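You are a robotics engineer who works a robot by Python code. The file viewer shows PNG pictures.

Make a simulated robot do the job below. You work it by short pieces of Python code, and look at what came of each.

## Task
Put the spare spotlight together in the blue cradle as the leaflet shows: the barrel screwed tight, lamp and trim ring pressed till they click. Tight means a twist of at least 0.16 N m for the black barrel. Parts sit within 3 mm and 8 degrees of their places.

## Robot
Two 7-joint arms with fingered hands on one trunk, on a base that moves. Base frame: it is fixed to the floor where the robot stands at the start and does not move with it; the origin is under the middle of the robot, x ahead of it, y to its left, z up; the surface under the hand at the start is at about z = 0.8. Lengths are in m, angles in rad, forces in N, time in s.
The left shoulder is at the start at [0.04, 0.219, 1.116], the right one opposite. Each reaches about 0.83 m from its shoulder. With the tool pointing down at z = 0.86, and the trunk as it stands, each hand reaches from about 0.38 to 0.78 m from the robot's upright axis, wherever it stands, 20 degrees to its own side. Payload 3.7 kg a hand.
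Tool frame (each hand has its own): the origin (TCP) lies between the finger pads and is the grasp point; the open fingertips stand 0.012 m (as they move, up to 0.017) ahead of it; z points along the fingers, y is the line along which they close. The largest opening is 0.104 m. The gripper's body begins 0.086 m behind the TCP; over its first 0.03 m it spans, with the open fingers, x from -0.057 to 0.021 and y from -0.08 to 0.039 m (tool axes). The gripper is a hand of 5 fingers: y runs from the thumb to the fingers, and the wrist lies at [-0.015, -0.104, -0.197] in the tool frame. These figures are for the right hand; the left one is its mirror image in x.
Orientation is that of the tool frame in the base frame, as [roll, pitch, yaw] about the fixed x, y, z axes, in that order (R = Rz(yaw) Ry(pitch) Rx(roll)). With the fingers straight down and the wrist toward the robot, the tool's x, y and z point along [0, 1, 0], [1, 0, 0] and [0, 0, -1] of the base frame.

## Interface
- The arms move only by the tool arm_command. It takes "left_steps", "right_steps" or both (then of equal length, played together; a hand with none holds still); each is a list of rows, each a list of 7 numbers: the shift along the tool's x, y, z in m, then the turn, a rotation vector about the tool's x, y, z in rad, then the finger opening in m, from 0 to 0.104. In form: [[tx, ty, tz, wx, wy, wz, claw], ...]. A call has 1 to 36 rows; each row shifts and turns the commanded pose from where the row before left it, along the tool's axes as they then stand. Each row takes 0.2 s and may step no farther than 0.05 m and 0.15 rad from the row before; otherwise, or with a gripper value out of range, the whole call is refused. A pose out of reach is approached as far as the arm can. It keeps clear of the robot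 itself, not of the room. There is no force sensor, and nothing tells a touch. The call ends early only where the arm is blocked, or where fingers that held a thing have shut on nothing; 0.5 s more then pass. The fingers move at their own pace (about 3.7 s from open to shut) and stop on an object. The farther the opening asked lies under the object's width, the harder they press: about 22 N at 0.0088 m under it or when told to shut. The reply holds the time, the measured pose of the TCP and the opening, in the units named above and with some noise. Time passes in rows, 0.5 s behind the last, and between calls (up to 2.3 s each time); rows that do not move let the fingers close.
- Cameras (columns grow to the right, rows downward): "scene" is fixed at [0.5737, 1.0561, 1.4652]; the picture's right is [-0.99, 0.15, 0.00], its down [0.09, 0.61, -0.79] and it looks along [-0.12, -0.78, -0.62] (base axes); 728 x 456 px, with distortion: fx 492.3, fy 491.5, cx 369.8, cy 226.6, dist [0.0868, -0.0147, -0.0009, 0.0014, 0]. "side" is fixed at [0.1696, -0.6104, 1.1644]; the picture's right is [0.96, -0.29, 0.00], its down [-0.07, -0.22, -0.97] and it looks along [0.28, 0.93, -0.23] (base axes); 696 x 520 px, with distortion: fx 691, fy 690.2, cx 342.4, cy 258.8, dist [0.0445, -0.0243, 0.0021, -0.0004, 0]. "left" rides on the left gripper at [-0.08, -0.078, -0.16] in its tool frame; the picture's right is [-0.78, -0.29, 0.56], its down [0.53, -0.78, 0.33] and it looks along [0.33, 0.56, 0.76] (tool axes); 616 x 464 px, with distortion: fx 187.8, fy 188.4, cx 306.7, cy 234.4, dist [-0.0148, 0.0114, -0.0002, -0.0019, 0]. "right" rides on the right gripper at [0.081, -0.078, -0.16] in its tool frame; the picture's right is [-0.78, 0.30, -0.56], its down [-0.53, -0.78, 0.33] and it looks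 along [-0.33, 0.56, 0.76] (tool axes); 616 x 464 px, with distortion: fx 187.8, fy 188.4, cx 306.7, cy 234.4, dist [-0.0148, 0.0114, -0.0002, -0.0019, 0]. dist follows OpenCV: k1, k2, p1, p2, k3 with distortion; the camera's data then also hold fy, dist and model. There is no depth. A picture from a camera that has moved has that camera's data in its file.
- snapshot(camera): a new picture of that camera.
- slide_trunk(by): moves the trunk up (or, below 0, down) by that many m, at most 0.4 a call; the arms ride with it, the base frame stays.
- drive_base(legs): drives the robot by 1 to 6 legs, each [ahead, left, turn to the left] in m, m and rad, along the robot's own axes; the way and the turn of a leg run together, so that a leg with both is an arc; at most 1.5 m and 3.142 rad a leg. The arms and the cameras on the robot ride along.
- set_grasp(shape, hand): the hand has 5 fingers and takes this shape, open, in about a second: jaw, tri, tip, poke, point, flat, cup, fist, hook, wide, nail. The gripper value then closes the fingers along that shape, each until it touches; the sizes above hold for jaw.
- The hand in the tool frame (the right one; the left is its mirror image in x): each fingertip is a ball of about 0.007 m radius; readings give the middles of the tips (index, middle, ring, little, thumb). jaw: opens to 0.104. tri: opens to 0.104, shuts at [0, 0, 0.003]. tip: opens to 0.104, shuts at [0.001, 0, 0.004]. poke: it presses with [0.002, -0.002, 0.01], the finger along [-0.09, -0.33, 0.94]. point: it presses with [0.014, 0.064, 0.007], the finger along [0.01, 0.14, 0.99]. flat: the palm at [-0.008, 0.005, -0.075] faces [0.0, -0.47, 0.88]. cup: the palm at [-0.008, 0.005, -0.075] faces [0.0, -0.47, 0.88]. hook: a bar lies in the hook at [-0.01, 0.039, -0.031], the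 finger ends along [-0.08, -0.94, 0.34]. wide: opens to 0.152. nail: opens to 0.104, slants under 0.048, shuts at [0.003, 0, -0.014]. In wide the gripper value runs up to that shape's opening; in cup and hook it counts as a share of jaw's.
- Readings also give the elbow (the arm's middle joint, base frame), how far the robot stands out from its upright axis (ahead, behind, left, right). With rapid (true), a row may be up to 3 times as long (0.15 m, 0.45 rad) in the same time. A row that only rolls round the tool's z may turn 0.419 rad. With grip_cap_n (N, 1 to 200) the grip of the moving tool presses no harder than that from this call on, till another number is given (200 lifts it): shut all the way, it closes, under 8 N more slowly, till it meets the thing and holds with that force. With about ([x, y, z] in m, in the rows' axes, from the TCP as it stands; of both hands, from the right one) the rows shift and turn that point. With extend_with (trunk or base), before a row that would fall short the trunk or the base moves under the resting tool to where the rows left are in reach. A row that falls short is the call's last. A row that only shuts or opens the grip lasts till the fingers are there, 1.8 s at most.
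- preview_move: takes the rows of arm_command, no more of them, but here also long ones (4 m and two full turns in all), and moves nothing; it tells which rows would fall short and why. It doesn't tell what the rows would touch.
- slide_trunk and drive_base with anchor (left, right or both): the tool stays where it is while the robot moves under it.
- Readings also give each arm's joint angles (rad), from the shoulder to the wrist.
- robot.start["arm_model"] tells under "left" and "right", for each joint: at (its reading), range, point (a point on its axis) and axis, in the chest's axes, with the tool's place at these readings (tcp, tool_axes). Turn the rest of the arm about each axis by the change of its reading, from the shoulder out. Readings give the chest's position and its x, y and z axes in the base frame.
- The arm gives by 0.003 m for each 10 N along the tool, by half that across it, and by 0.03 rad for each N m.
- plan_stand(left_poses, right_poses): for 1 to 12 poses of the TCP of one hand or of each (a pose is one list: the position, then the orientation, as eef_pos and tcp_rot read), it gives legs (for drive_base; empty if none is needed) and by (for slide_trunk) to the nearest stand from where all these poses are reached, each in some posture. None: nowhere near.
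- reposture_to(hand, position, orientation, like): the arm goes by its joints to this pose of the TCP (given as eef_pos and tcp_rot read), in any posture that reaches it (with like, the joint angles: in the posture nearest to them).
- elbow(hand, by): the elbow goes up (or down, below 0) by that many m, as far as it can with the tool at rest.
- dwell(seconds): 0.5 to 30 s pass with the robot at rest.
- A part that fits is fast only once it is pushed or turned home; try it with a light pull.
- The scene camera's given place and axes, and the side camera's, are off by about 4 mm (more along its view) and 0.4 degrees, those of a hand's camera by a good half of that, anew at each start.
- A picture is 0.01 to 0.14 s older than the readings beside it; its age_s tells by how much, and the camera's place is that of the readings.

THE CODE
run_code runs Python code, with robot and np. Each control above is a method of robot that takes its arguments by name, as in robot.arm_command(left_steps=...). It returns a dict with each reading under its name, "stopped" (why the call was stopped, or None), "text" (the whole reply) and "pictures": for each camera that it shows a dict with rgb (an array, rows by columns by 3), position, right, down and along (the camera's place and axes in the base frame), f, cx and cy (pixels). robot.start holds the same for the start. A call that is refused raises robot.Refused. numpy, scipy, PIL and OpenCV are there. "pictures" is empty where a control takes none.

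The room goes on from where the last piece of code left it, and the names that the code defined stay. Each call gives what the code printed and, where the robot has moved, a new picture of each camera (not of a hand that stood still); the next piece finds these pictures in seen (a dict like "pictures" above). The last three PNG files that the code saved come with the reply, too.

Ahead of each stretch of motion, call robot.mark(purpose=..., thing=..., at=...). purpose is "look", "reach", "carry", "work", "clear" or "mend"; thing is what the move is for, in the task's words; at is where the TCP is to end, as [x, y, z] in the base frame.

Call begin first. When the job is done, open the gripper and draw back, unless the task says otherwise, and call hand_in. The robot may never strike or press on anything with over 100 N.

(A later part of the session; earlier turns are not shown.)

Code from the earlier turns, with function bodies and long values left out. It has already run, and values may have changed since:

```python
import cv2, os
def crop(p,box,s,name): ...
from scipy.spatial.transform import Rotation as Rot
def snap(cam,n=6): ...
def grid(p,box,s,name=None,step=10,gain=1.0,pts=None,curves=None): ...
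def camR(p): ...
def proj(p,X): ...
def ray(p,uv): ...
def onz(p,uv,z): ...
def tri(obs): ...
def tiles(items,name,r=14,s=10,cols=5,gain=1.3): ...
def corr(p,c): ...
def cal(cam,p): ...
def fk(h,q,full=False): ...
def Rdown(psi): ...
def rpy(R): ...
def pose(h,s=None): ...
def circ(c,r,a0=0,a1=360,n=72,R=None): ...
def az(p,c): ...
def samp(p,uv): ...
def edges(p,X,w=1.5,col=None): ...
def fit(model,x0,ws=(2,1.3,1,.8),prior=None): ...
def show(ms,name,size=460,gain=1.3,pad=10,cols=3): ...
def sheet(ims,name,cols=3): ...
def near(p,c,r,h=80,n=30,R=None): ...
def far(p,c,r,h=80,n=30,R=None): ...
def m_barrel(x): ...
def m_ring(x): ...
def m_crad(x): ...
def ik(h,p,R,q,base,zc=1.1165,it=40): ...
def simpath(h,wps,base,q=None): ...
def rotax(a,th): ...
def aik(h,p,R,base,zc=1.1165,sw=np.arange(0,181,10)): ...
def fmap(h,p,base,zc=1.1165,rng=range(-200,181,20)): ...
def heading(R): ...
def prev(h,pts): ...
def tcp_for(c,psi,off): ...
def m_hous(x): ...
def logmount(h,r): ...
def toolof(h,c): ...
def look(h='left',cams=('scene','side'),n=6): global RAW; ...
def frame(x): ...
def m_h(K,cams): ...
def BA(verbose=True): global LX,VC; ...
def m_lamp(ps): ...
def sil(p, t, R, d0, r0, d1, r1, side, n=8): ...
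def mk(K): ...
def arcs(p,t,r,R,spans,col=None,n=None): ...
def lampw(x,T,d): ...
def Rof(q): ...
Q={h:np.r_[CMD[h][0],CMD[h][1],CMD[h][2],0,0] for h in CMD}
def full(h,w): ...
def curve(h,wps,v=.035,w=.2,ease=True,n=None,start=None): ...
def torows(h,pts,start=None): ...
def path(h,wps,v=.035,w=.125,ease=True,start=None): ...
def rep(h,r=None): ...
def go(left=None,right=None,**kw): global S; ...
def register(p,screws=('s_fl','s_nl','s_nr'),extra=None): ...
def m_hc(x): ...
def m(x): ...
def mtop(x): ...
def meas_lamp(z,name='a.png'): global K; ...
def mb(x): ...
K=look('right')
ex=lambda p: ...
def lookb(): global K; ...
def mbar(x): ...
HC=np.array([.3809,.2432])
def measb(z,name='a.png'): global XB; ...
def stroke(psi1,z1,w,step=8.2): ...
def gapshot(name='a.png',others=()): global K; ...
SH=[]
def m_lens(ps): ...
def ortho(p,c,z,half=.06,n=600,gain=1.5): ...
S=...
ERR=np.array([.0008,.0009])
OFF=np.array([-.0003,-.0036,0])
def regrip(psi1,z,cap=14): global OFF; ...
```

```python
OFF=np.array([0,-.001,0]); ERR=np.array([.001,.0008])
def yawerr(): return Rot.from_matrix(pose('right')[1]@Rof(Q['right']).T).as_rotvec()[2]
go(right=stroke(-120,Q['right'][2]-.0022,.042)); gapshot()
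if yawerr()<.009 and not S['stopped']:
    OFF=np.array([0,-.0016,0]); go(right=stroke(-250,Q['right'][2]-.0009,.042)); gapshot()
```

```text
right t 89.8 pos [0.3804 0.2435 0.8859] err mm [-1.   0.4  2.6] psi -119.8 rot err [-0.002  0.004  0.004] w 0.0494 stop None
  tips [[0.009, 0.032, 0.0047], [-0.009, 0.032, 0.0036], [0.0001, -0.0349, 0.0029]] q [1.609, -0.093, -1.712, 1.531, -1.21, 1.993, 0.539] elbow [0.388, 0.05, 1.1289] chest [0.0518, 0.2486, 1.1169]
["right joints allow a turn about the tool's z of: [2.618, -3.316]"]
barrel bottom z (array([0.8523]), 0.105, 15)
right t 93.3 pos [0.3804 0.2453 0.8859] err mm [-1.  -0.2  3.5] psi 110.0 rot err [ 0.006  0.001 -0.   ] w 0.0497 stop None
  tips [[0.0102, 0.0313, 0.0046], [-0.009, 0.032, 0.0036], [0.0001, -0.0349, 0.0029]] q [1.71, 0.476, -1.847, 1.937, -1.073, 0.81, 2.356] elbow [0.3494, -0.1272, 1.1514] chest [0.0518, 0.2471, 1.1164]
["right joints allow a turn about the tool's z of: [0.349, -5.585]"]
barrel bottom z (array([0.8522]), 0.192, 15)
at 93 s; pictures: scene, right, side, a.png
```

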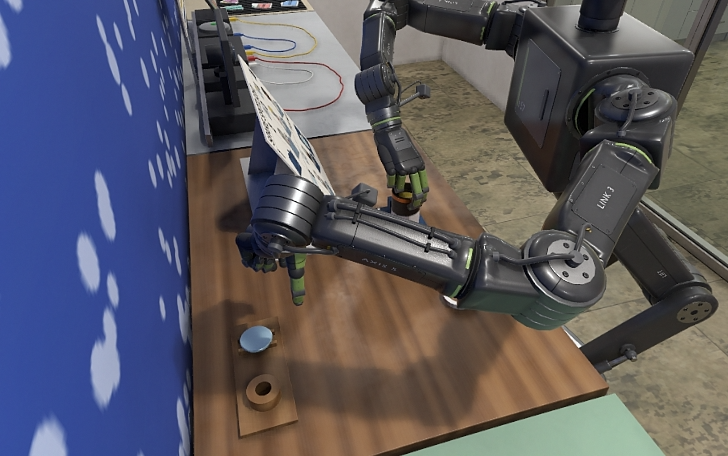

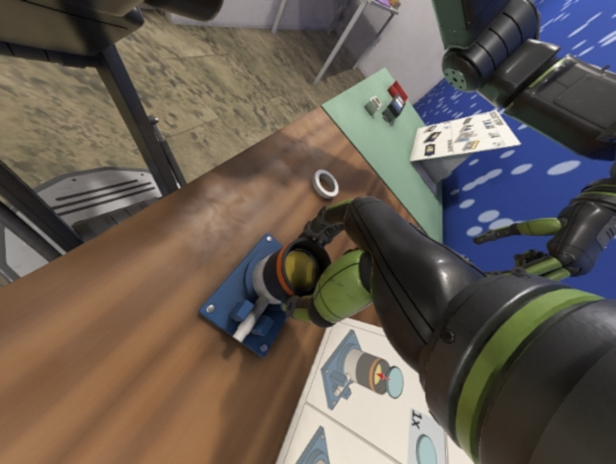

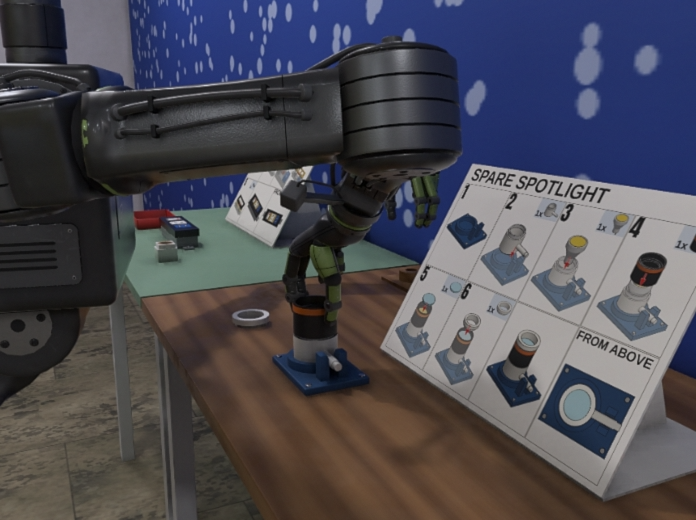

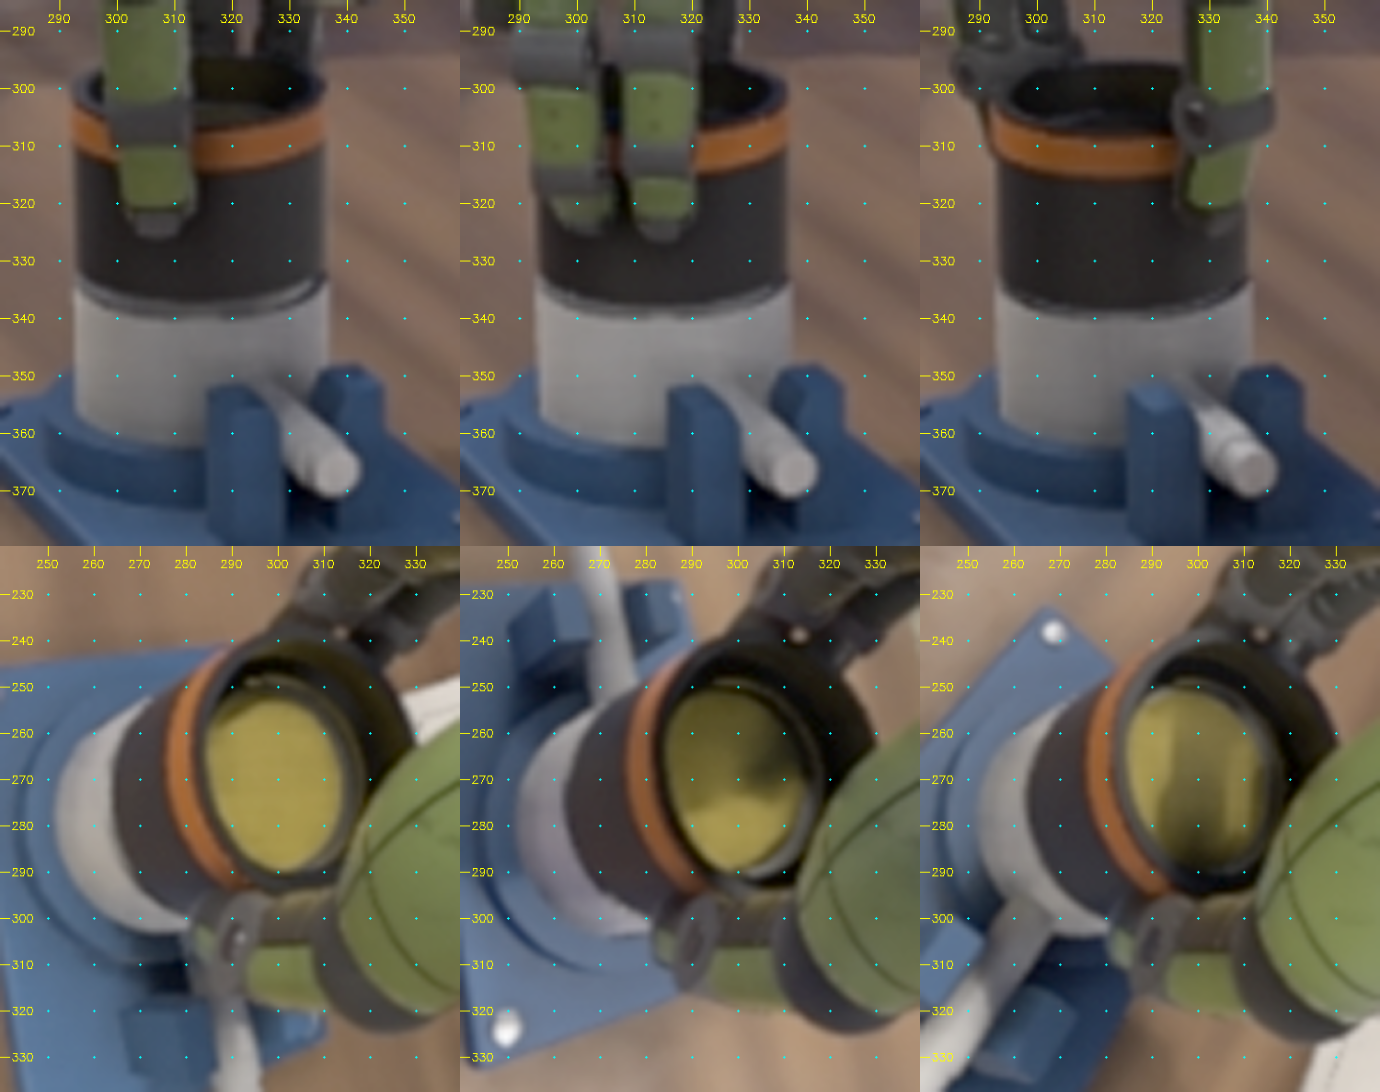

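```python
def bandz(k,z0):
    p=k['side']; X=near(p,[*HC,z0],.0296,70,40); e,n,ok=edges(p,X,2.2,(-1,0,1)); uv=proj(p,X)
    c=samp(p,e-2.5*n); ok&=(c[:,0]>2.2*c[:,2]+10)&(c[:,0]>1.4*c[:,1])
    d=(proj(p,X+[0,0,.001])-uv); dz=((e-uv)*n).sum(1)/(d*n).sum(1)*.001
    return z0+np.median(dz[ok]),ok.sum()
for k,a in zip(SH,[0,98,98,198,308,308,488,618]): print(a,bandz(k,.8902-a/360*.0023))
```

```text
0 (np.float64(0.8904737198367147), np.int64(30))
98 (np.float64(0.8899899938728243), np.int64(34))
98 (np.float64(0.890122290902597), np.int64(35))
198 (np.float64(0.8887966245871857), np.int64(24))
308 (np.float64(0.8882322222222222), np.int64(28))
308 (np.float64(0.8883843557909004), np.int64(29))
488 (np.float64(0.8872237571462062), np.int64(16))
618 (np.float64(0.8869469982873468), np.int64(28))
at 93 s; pictures: none, as the robot has not moved
```

```python
def gapshot(name='a.png'):
    global K
    K=look('right',cams=('scene','side','left'),n=6); SH.append(K)
    ims=[cv2.resize(grid(k['side'],(280,285,360,380),6,gain=1.5),(460,546)) for k in SH[-3:]]
    ims+=[cv2.resize(grid(k['right'],(240,220,340,338),5,gain=1.6),(460,546)) for k in SH[-3:]]
    sheet(ims,name); print('band z',bandz(K,.886))
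regrip(60,.8835); gapshot()
OFF=np.array([0,-.001,0])
go(right=stroke(-90,Q['right'][2]-.0018,.042)); gapshot()
if yawerr()<.009 and not S['stopped']:
    OFF=np.array([0,-.0016,0]); go(right=stroke(-175,Q['right'][2]-.0005,.042)); gapshot()
```

```text
right t 101.1 pos [0.3817 0.2442 0.8834] err mm [-0.8 -0.8 -0.1] psi 60.2 rot err [-0.001  0.     0.003] w 0.0506 stop None
  tips [[0.0089, 0.033, 0.0045], [-0.0084, 0.0332, 0.003], [0.0001, -0.0341, 0.0039]] q [1.937, 0.454, -2.072, 2.267, -2.117, 0.639, -2.15] elbow [0.3386, -0.122, 1.2097] chest [0.052, 0.2472, 1.1159]
["right joints allow a turn about the tool's z of: [5.76, -0.175]"]
band z (np.float64(0.8868652789831731), np.int64(28))
right t 105.3 pos [0.3816 0.2442 0.8829] err mm [-0.3  1.2  1.2] psi -89.5 rot err [0.002 0.004 0.008] w 0.0495 stop None
  tips [[0.009, 0.0321, 0.0042], [-0.0095, 0.0322, 0.0047], [-0.0015, -0.0337, 0.003]] q [1.646, -0.117, -1.742, 1.693, -1.419, 2.019, 0.157] elbow [0.3841, 0.0556, 1.1376] chest [0.0507, 0.2501, 1.1152]
["right joints allow a turn about the tool's z of: [3.142, -2.793]"]
band z (np.float64(0.8865809286520614), np.int64(17))
right t 107.8 pos [0.3807 0.2428 0.884 ] err mm [ 0.4 -1.1  2.8] psi -174.8 rot err [-0.003 -0.002  0.004] w 0.05 stop None
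  tips [[0.009, 0.0321, 0.0042], [-0.0088, 0.0335, 0.0035], [-0.0015, -0.0337, 0.003]] q [1.606, 0.096, -1.724, 1.496, -0.923, 1.655, 1.208] elbow [0.3877, -0.011, 1.1252] chest [0.0511, 0.2496, 1.1157]
["right joints allow a turn about the tool's z of: [1.92, -4.363]"]
band z (np.float64(0.8850467108522507), np.int64(35))
at 108 s; pictures: scene, right, side, a.png
```

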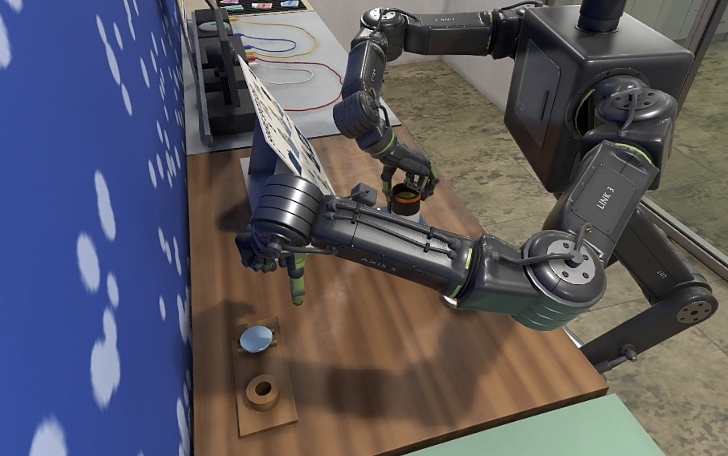

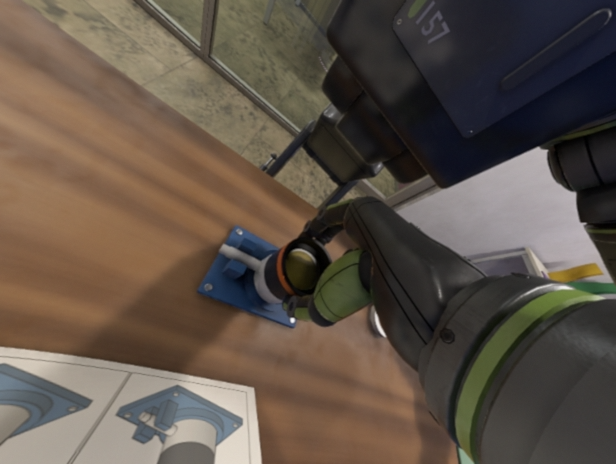

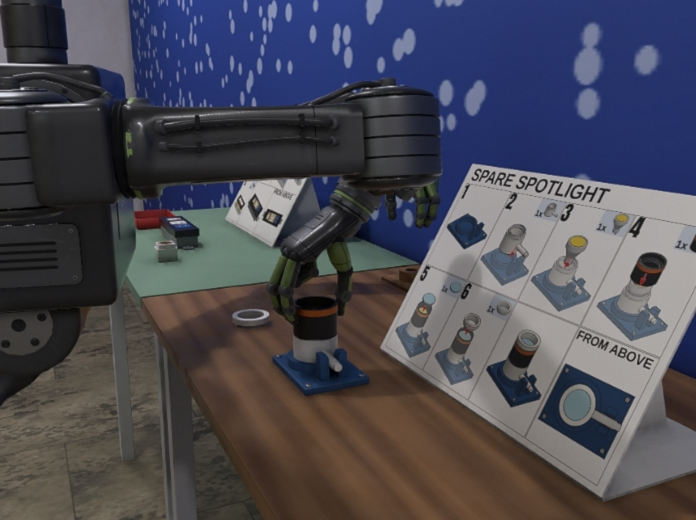

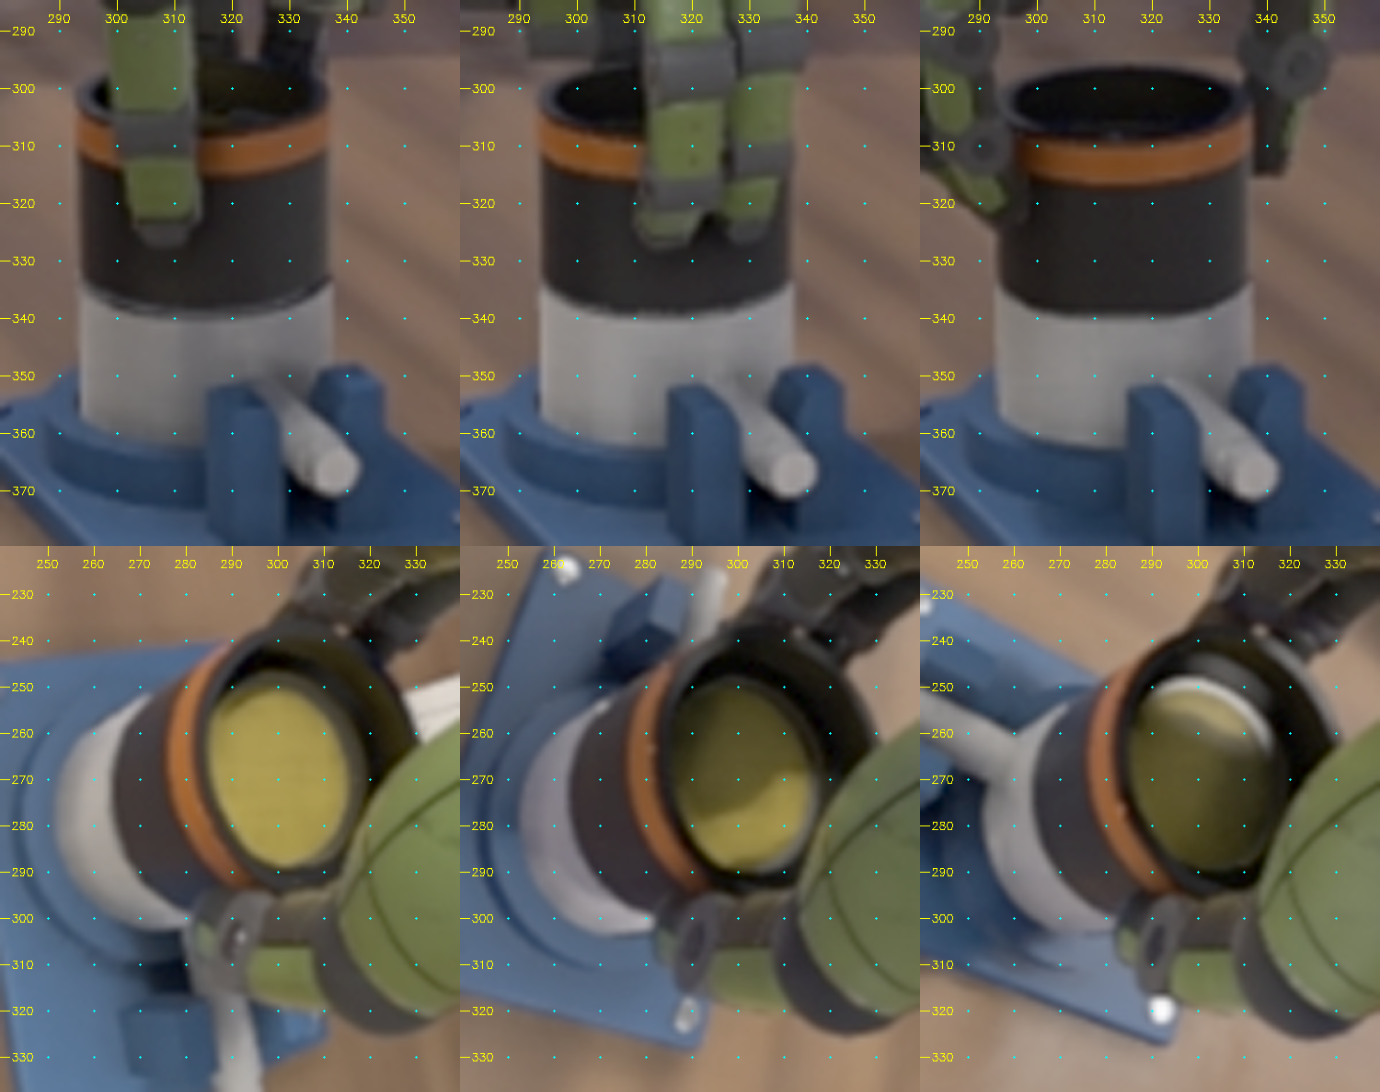

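```python
OFF=np.array([0,-.0008,0])
for psi in(-200,-225,-252):
    go(right=stroke(psi,Q['right'][2]-.0002,.042,step=7)); gapshot()
    if yawerr()>.009 or S['stopped']: break
```

```text
right t 108.9 pos [0.3811 0.2432 0.8842] err mm [-0.  -1.1  3.2] psi 160.2 rot err [-0.002  0.001  0.004] w 0.05 stop None
  tips [[0.008, 0.0325, 0.004], [-0.0107, 0.0329, 0.0039], [0.0009, -0.0341, 0.0026]] q [1.602, 0.23, -1.721, 1.595, -0.89, 1.421, 1.531] elbow [0.3764, -0.0546, 1.1247] chest [0.0503, 0.2492, 1.115]
["right joints allow a turn about the tool's z of: [1.222, -4.712]"]
band z (np.float64(0.885044092306436), np.int64(40))
right t 110.1 pos [0.3794 0.244  0.8818] err mm [-1.9 -0.6  1. ] psi 135.5 rot err [0.002 0.005 0.009] w 0.0502 stop None
  tips [[0.0091, 0.0331, 0.0034], [-0.0107, 0.0329, 0.0039], [-0.0007, -0.0331, 0.003]] q [1.627, 0.367, -1.751, 1.751, -0.927, 1.136, 1.887] elbow [0.367, -0.0926, 1.1296] chest [0.0502, 0.2487, 1.115]
["right joints allow a turn about the tool's z of: [1.047, -5.236]"]
band z (np.float64(0.8853050675911402), np.int64(37))
at 110 s; pictures: scene, right, side, a.png
```

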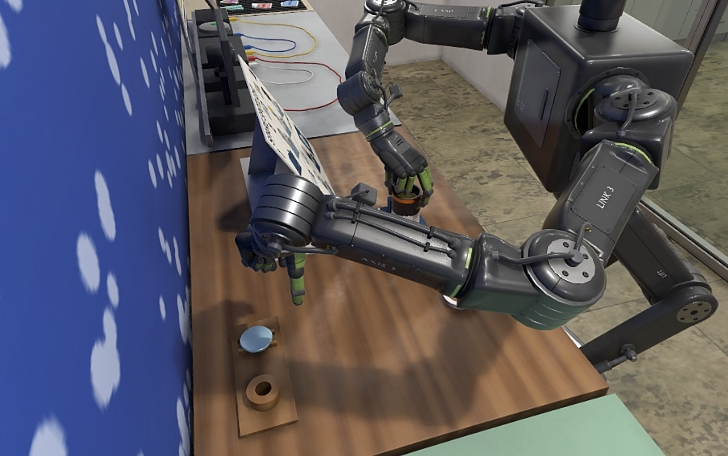

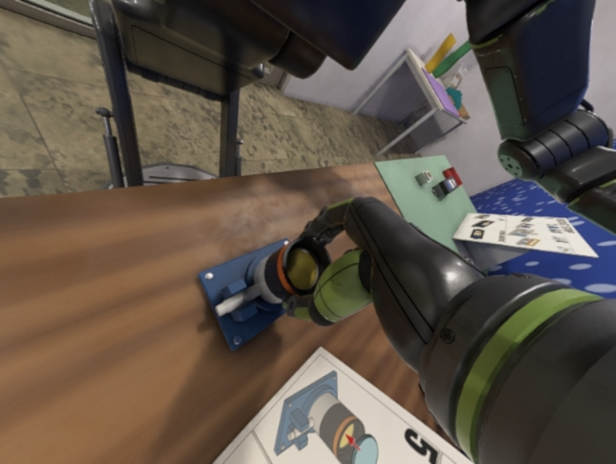

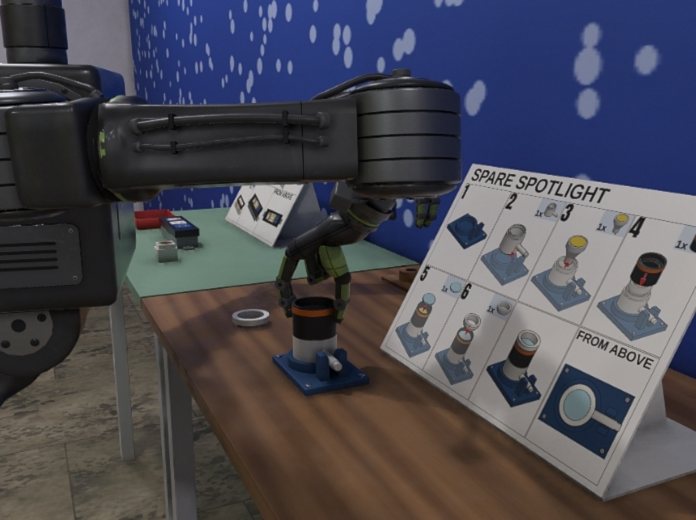

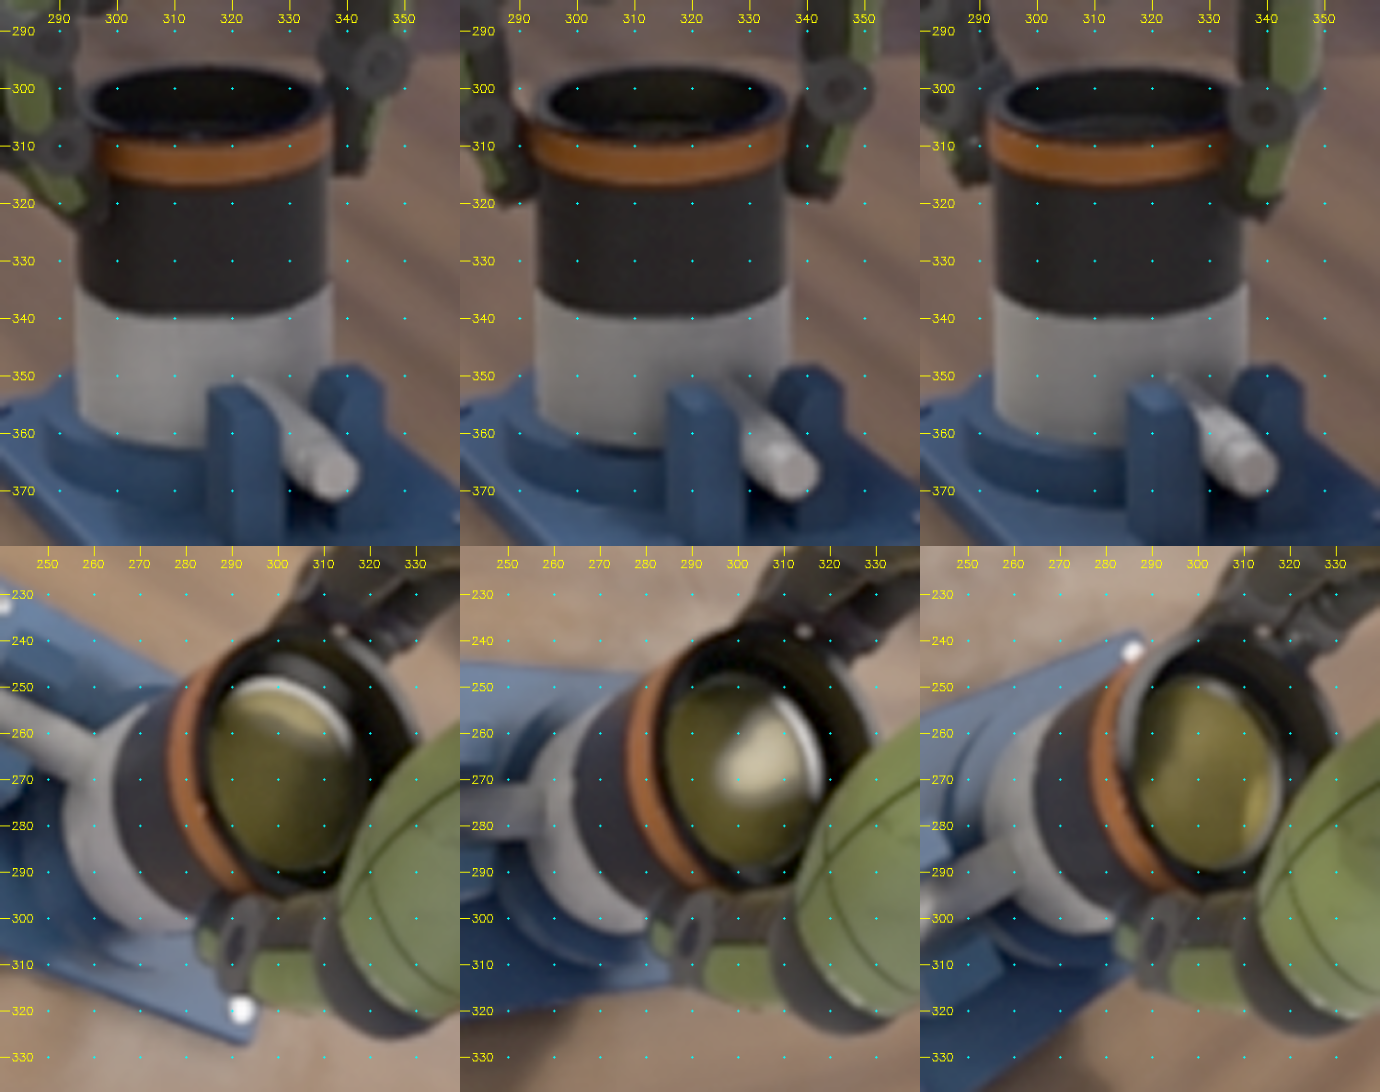

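```python
for psi in(-240,-257):
    go(right=stroke(psi,Q['right'][2]-.0002,.042,step=5)); gapshot()
    print('cam yaw',heading(toolof('right',RAW['right'])[1])-360-psi)
    if yawerr()>.014 or S['stopped']: break
```

```text
right t 111.1 pos [0.3798 0.2437 0.8817] err mm [-1.7 -1.   1.1] psi 120.2 rot err [0.006 0.003 0.003] w 0.0502 stop None
  tips [[0.0091, 0.0331, 0.0034], [-0.0107, 0.0329, 0.0039], [-0.0007, -0.0331, 0.003]] q [1.679, 0.44, -1.815, 1.862, -0.979, 0.929, 2.131] elbow [0.3563, -0.1154, 1.1431] chest [0.0501, 0.2489, 1.1148]
["right joints allow a turn about the tool's z of: [0.524, -5.411]"]
band z (np.float64(0.8851828950162149), np.int64(31))
cam yaw 0.3127624385298873
right t 112.2 pos [0.3821 0.2432 0.8831] err mm [ 0.4 -1.6  2.7] psi 103.3 rot err [0.003 0.004 0.005] w 0.0502 stop None
  tips [[0.0091, 0.0331, 0.0034], [-0.0107, 0.0329, 0.0039], [-0.0001, -0.0338, 0.0033]] q [1.77, 0.483, -1.92, 1.986, -1.117, 0.698, 2.498] elbow [0.3455, -0.1293, 1.164] chest [0.0498, 0.2488, 1.1149]
["right joints allow a turn about the tool's z of: [0.524, -5.76]"]
band z (np.float64(0.8854479330803423), np.int64(26))
cam yaw 0.2502502691660311
at 112 s; pictures: scene, right, side, a.png
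```

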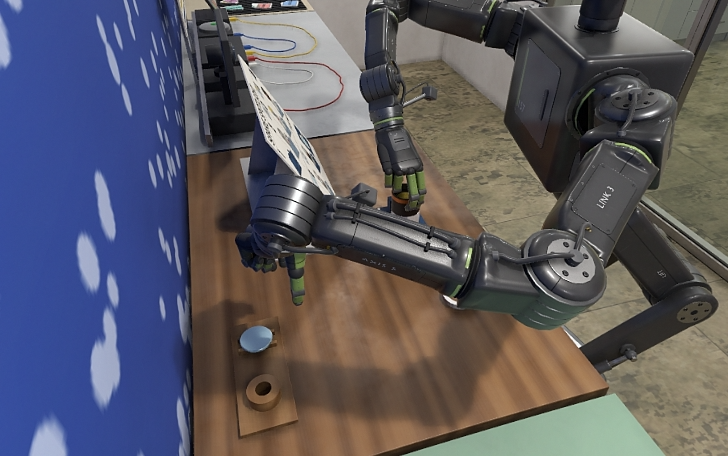

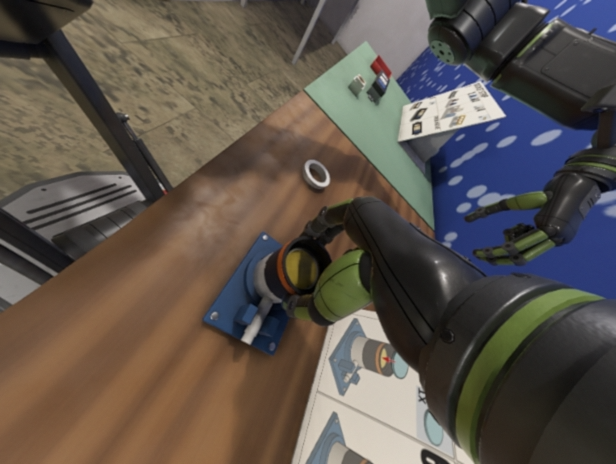

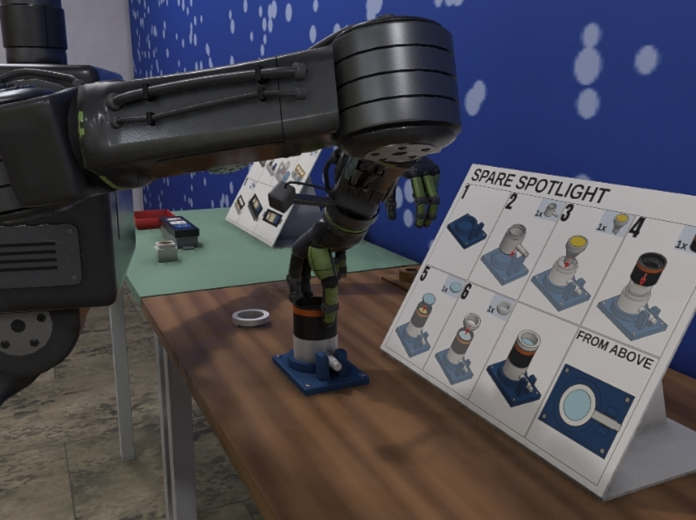

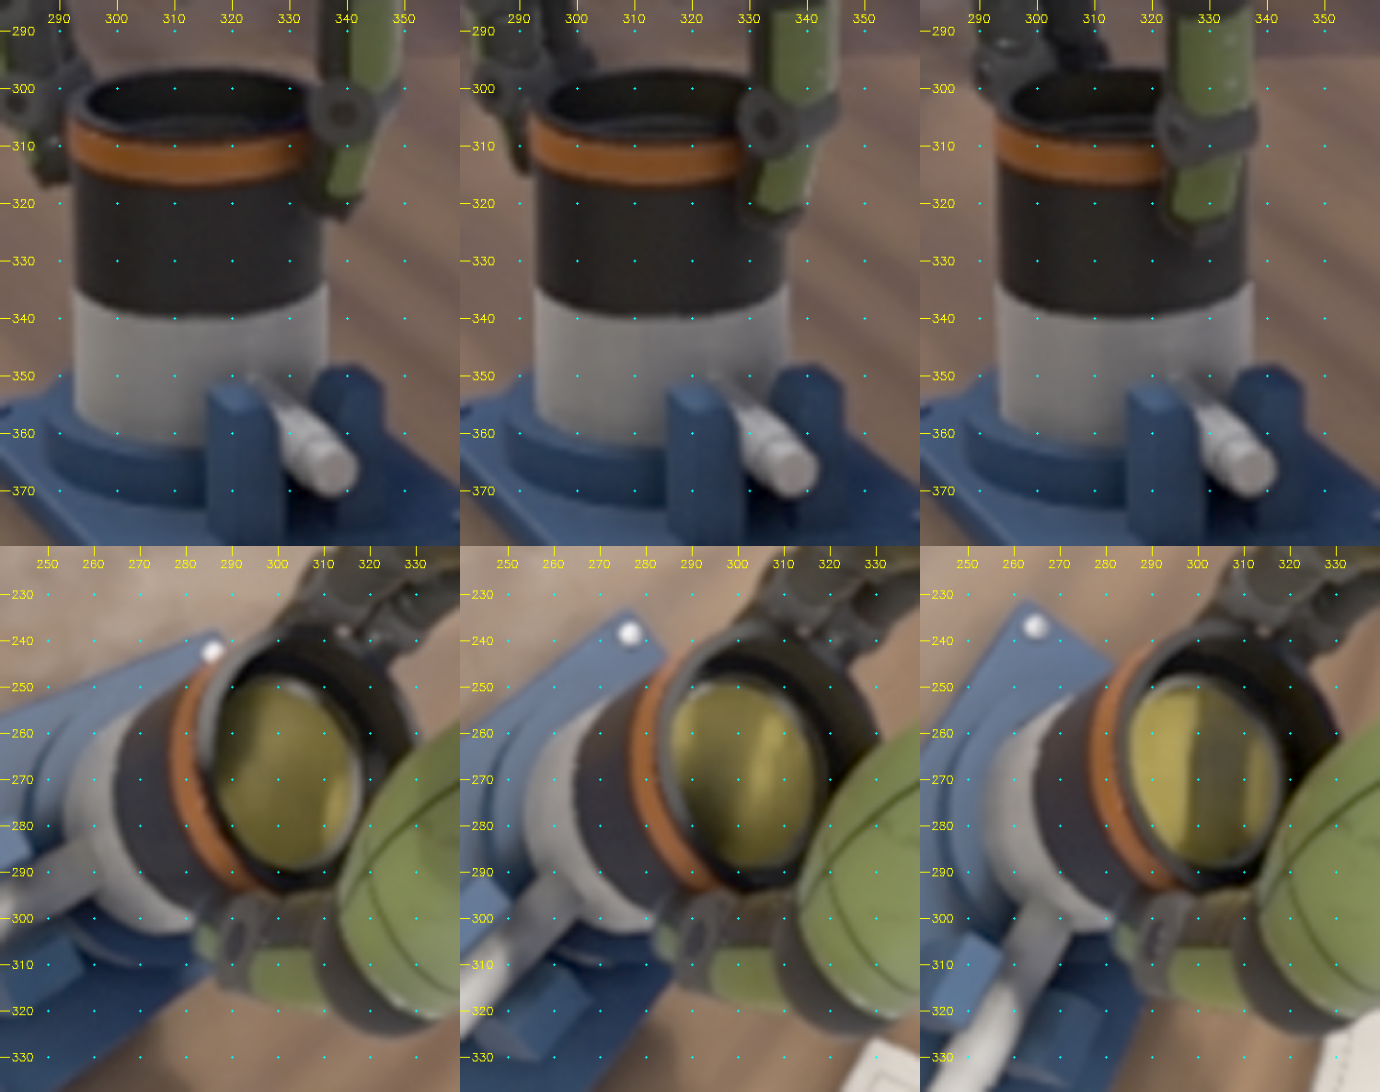

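```python
def edgez(p,z0,r,col,span=(-45,30),w=2.0,c=None):
    a=az(p,[*HC,z0]); X=circ([*(HC if c is None else c),z0],r,a+span[0],a+span[1],60); e,n,ok=edges(p,X,w,col); uv=proj(p,X)
    d=(proj(p,X+[0,0,.001])-uv); dz=((e-uv)*n).sum(1)/(d*n).sum(1)*.001
    return z0+dz,ok,samp(p,e-2.5*n)
def rel(p,span=(-60,60)):
    zb,ok,c=edgez(p,.886,.0296,(-1,0,1),span,3); ok&=(c[:,0]>2.*c[:,2]+8)&(c[:,0]>1.4*c[:,1])
    zs,ok2,_=edgez(p,.8522,.0293,(1,1,1),span,3 if p['f']<300 else 1.3); ok&=ok2
    d=(zb-zs)[ok]; 
    if len(d)<3: return None
    d=d[abs(d-np.median(d))<.001]
    return round(d.mean()*1000,2),round(np.median(zs[ok2])*1000,1),len(d)
turn=[0,98,98,198,308,308,488,618,618,768,853,878,903,918,935]
for k,a in zip(SH,turn):
    if a>400: print(a,rel(k['side']),rel(k['left']) if 'left' in k else '')
sheet([grid(k['left'],(440,0,550,120),4,gain=1.6) for k in SH[-7:-1]],'a.png')
```

```text
488 (np.float64(35.02), np.float64(852.5), 23) 
618 (np.float64(34.59), np.float64(852.2), 36) 
618 (np.float64(34.47), np.float64(852.3), 40) (np.float64(32.93), np.float64(854.4), 13)
768 (np.float64(33.43), np.float64(852.8), 26) (np.float64(33.12), np.float64(855.0), 36)
853 (np.float64(32.63), np.float64(852.5), 51) (np.float64(32.56), np.float64(856.3), 45)
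878 (np.float64(32.63), np.float64(852.5), 60) (np.float64(32.48), np.float64(856.3), 51)
903 (np.float64(32.71), np.float64(852.6), 57) (np.float64(32.02), np.float64(855.3), 53)
918 (np.float64(32.56), np.float64(852.6), 50) (np.float64(32.07), np.float64(855.1), 46)
935 (np.float64(32.57), np.float64(852.8), 40) (np.float64(32.16), np.float64(854.3), 43)
at 112 s; pictures: a.png
```

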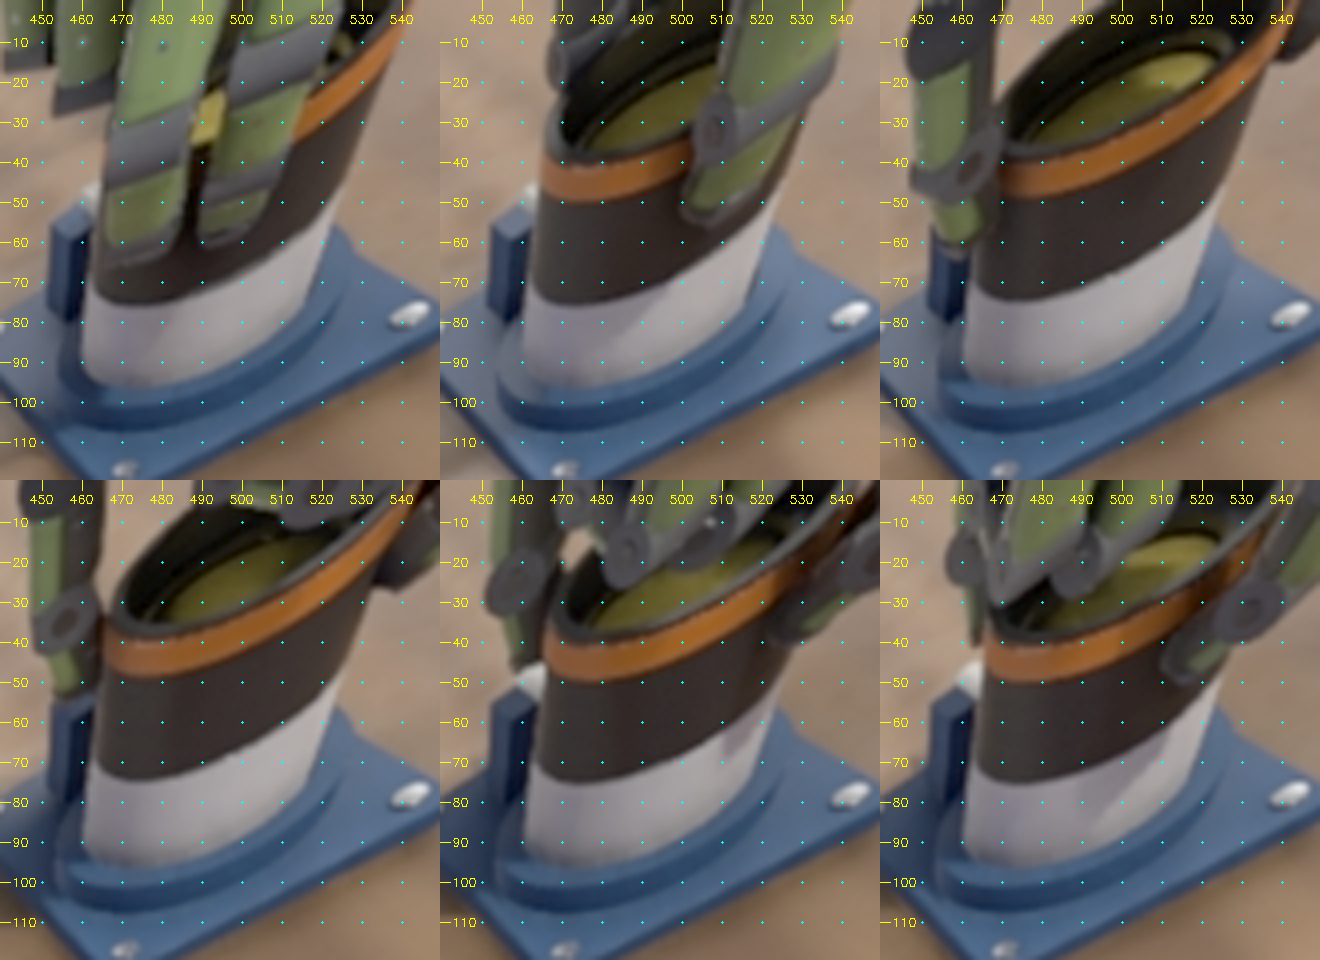

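```python
regrip(-40,.8815); gapshot(); OFF=np.array([0,-.0008,0])
print('cam yaw',heading(toolof('right',RAW['right'])[1])+40)
for psi in(-90,-125,-155,-180):
    go(right=stroke(psi,Q['right'][2]-.0005,.042,step=7.2)); gapshot()
    cy=(heading(toolof('right',RAW['right'])[1])-psi+180)%360-180; print('cam yaw',cy,rel(K['side']),rel(K['left']))
    if (yawerr()+np.radians(cy))/2>.011 or S['stopped']: break
```

```text
right t 118.3 pos [0.3814 0.2412 0.8824] err mm [-1.4 -2.   0.9] psi -39.8 rot err [-0.    -0.     0.003] w 0.0495 stop None
  tips [[0.0089, 0.0313, 0.0043], [-0.0093, 0.0301, 0.0045], [-0.0003, -0.0365, 0.0037]] q [1.723, -0.03, -1.796, 2.063, -1.824, 1.883, -0.457] elbow [0.3847, 0.0299, 1.156] chest [0.05, 0.2496, 1.1146]
["right joints allow a turn about the tool's z of: [4.014, -1.92]"]
band z (np.float64(0.8851861168432664), np.int64(40))
cam yaw 0.19342041156124878
right t 120.1 pos [0.3811 0.2426 0.8823] err mm [-0.8 -0.6  1.3] psi -89.7 rot err [-0.001  0.001  0.006] w 0.0494 stop None
  tips [[0.0089, 0.0313, 0.0043], [-0.0093, 0.0301, 0.0045], [-0.0003, -0.0365, 0.0037]] q [1.646, -0.119, -1.749, 1.695, -1.421, 2.016, 0.162] elbow [0.388, 0.0593, 1.1366] chest [0.0513, 0.2496, 1.1161]
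["right joints allow a turn about the tool's z of: [3.142, -2.793]"]
band z (np.float64(0.8867003855635435), np.int64(17))
cam yaw 0.3373627528121119 (np.float64(32.4), np.float64(853.3), 14) (np.float64(31.52), np.float64(854.3), 36)
right t 121.5 pos [0.3797 0.2438 0.8818] err mm [-1.7  0.5  1.3] psi -124.7 rot err [0.004 0.005 0.006] w 0.0494 stop None
  tips [[0.0089, 0.0313, 0.0043], [-0.0093, 0.0301, 0.0045], [-0.0006, -0.0353, 0.0028]] q [1.592, -0.082, -1.707, 1.511, -1.19, 1.977, 0.599] elbow [0.3889, 0.048, 1.1209] chest [0.0511, 0.2495, 1.1161]
["right joints allow a turn about the tool's z of: [2.793, -3.491]"]
band z (np.float64(0.8844444698059033), np.int64(18))
cam yaw 0.30791711557088774 (np.float64(31.86), np.float64(853.4), 27) (np.float64(31.34), np.float64(854.7), 38)
right t 122.8 pos [0.3796 0.244  0.8817] err mm [-1.6  0.3  1.7] psi -154.7 rot err [0.001 0.003 0.004] w 0.0491 stop None
  tips [[0.0089, 0.0313, 0.0043], [-0.0093, 0.0301, 0.0045], [-0.0006, -0.0353, 0.0028]] q [1.634, 0.002, -1.742, 1.463, -0.967, 1.794, 0.946] elbow [0.3898, 0.0176, 1.1274] chest [0.0503, 0.2496, 1.1097]
["right joints allow a turn about the tool's z of: [2.269, -4.014]"]
band z (np.float64(0.8841524563141014), np.int64(28))
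cam yaw 0.23020332266725063 (np.float64(31.48), np.float64(853.3), 44) (np.float64(31.28), np.float64(855.4), 46)
right t 124.0 pos [0.3799 0.2447 0.8819] err mm [-1.2  0.7  2.4] psi -179.4 rot err [-0.001  0.011  0.01 ] w 0.049 stop None
  tips [[0.0089, 0.0313, 0.0043], [-0.008, 0.0306, 0.0036], [-0.003, -0.0349, 0.0025]] q [1.621, 0.113, -1.733, 1.499, -0.885, 1.616, 1.257] elbow [0.3879, -0.0152, 1.1228] chest [0.0503, 0.2495, 1.1098]
["right joints allow a turn about the tool's z of: [1.92, -4.363]"]
band z (np.float64(0.8842387194572775), np.int64(39))
cam yaw 0.5654960289035955 (np.float64(31.63), np.float64(852.8), 59) (np.float64(31.21), np.float64(855.3), 59)
at 124 s; pictures: scene, right, side, a.png
```

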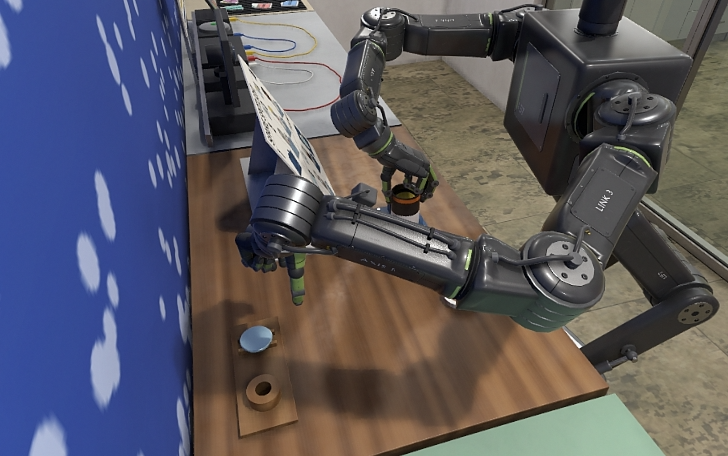

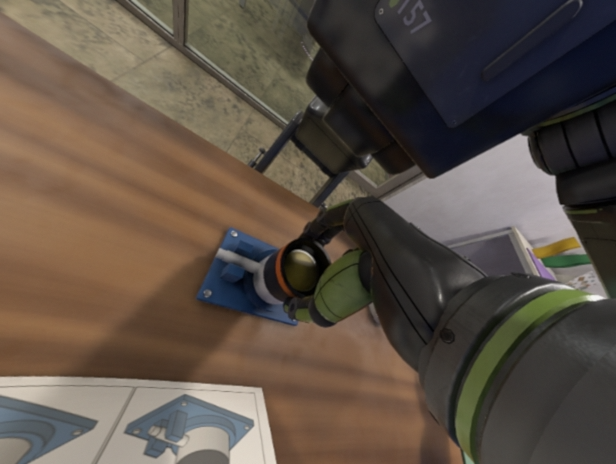

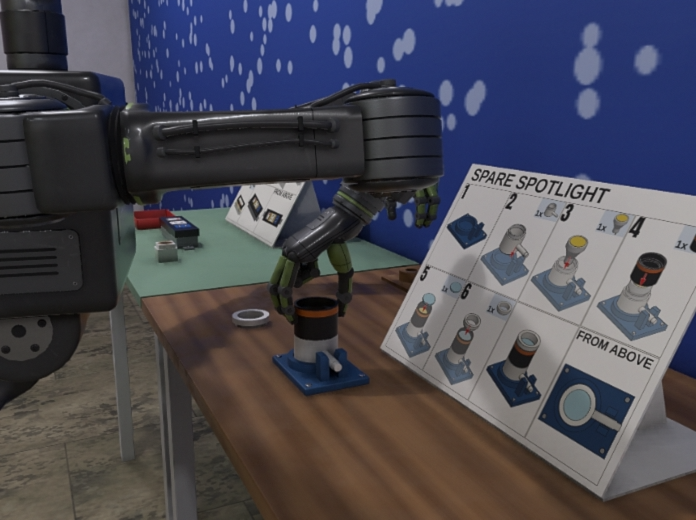

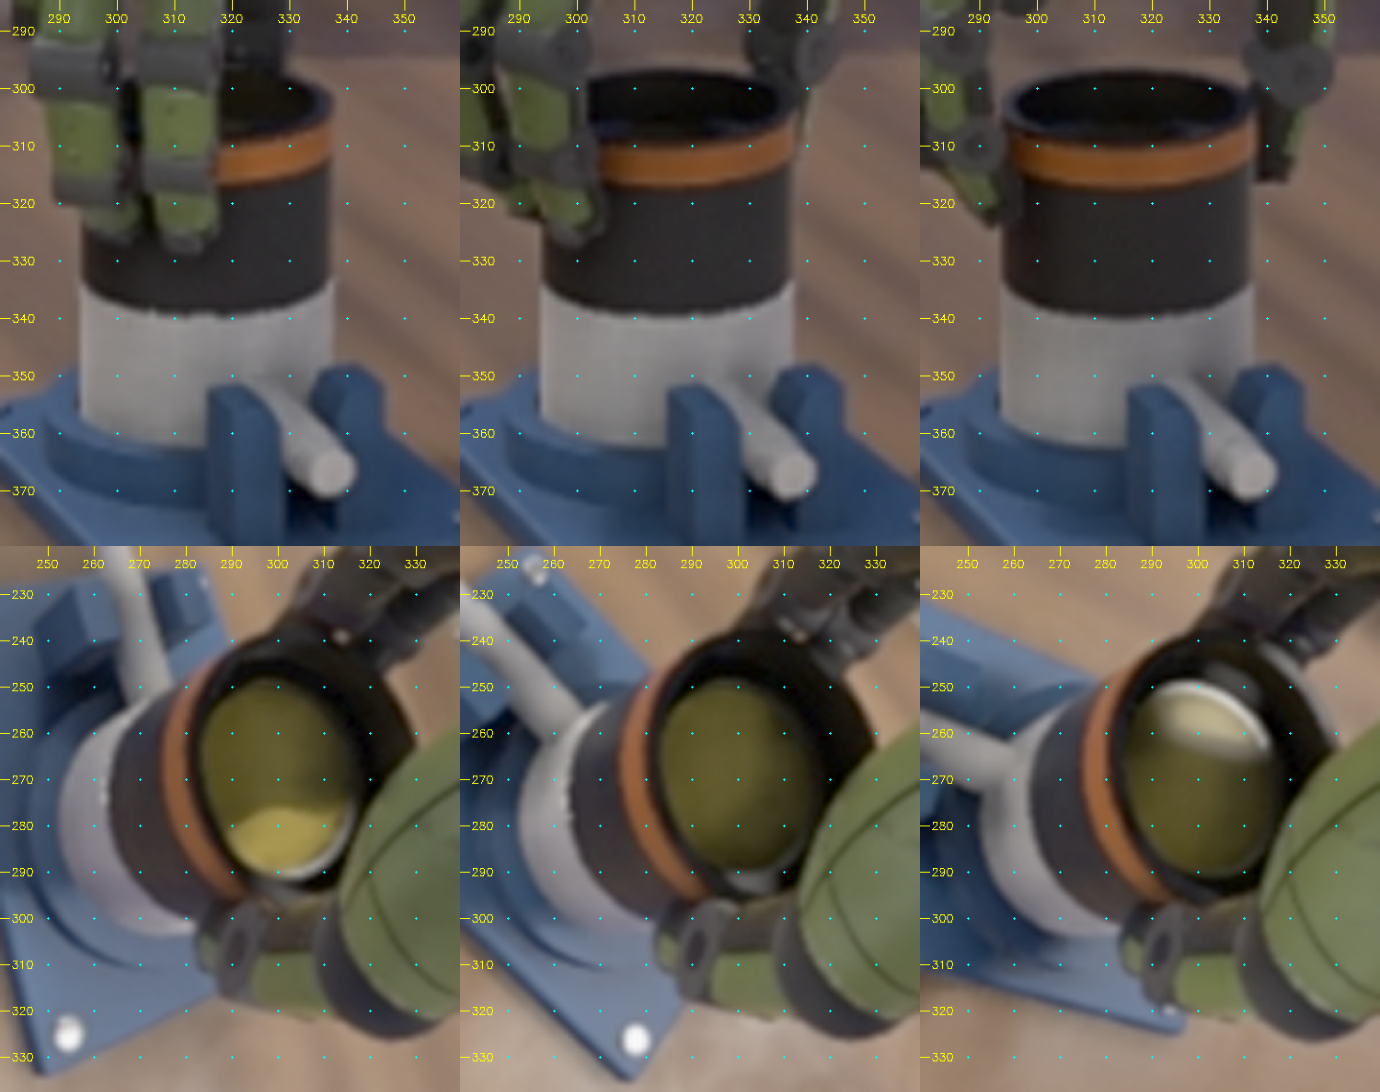

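```python
psi=-192
go(right=stroke(psi,Q['right'][2]-.0003,.042,step=3)); gapshot()
cy=(heading(toolof('right',RAW['right'])[1])-psi+180)%360-180; print('cam yaw',cy,rel(K['side']),rel(K['left']))
```

```text
right t 125.2 pos [0.3801 0.2448 0.8819] err mm [-1.   0.6  2.7] psi 168.9 rot err [0.006 0.008 0.016] w 0.0488 stop None
  tips [[0.0089, 0.0313, 0.0043], [-0.0097, 0.0314, 0.0042], [-0.0019, -0.0358, 0.0027]] q [1.62, 0.18, -1.73, 1.548, -0.867, 1.504, 1.403] elbow [0.3817, -0.0347, 1.1225] chest [0.0503, 0.2497, 1.1098]
["right joints allow a turn about the tool's z of: [1.396, -4.538]"]
band z (np.float64(0.884306362819584), np.int64(40))
cam yaw 0.936519955539552 (np.float64(31.51), np.float64(852.8), 60) (np.float64(31.11), np.float64(855.5), 60)
at 125 s; pictures: scene, right, side, a.png
```

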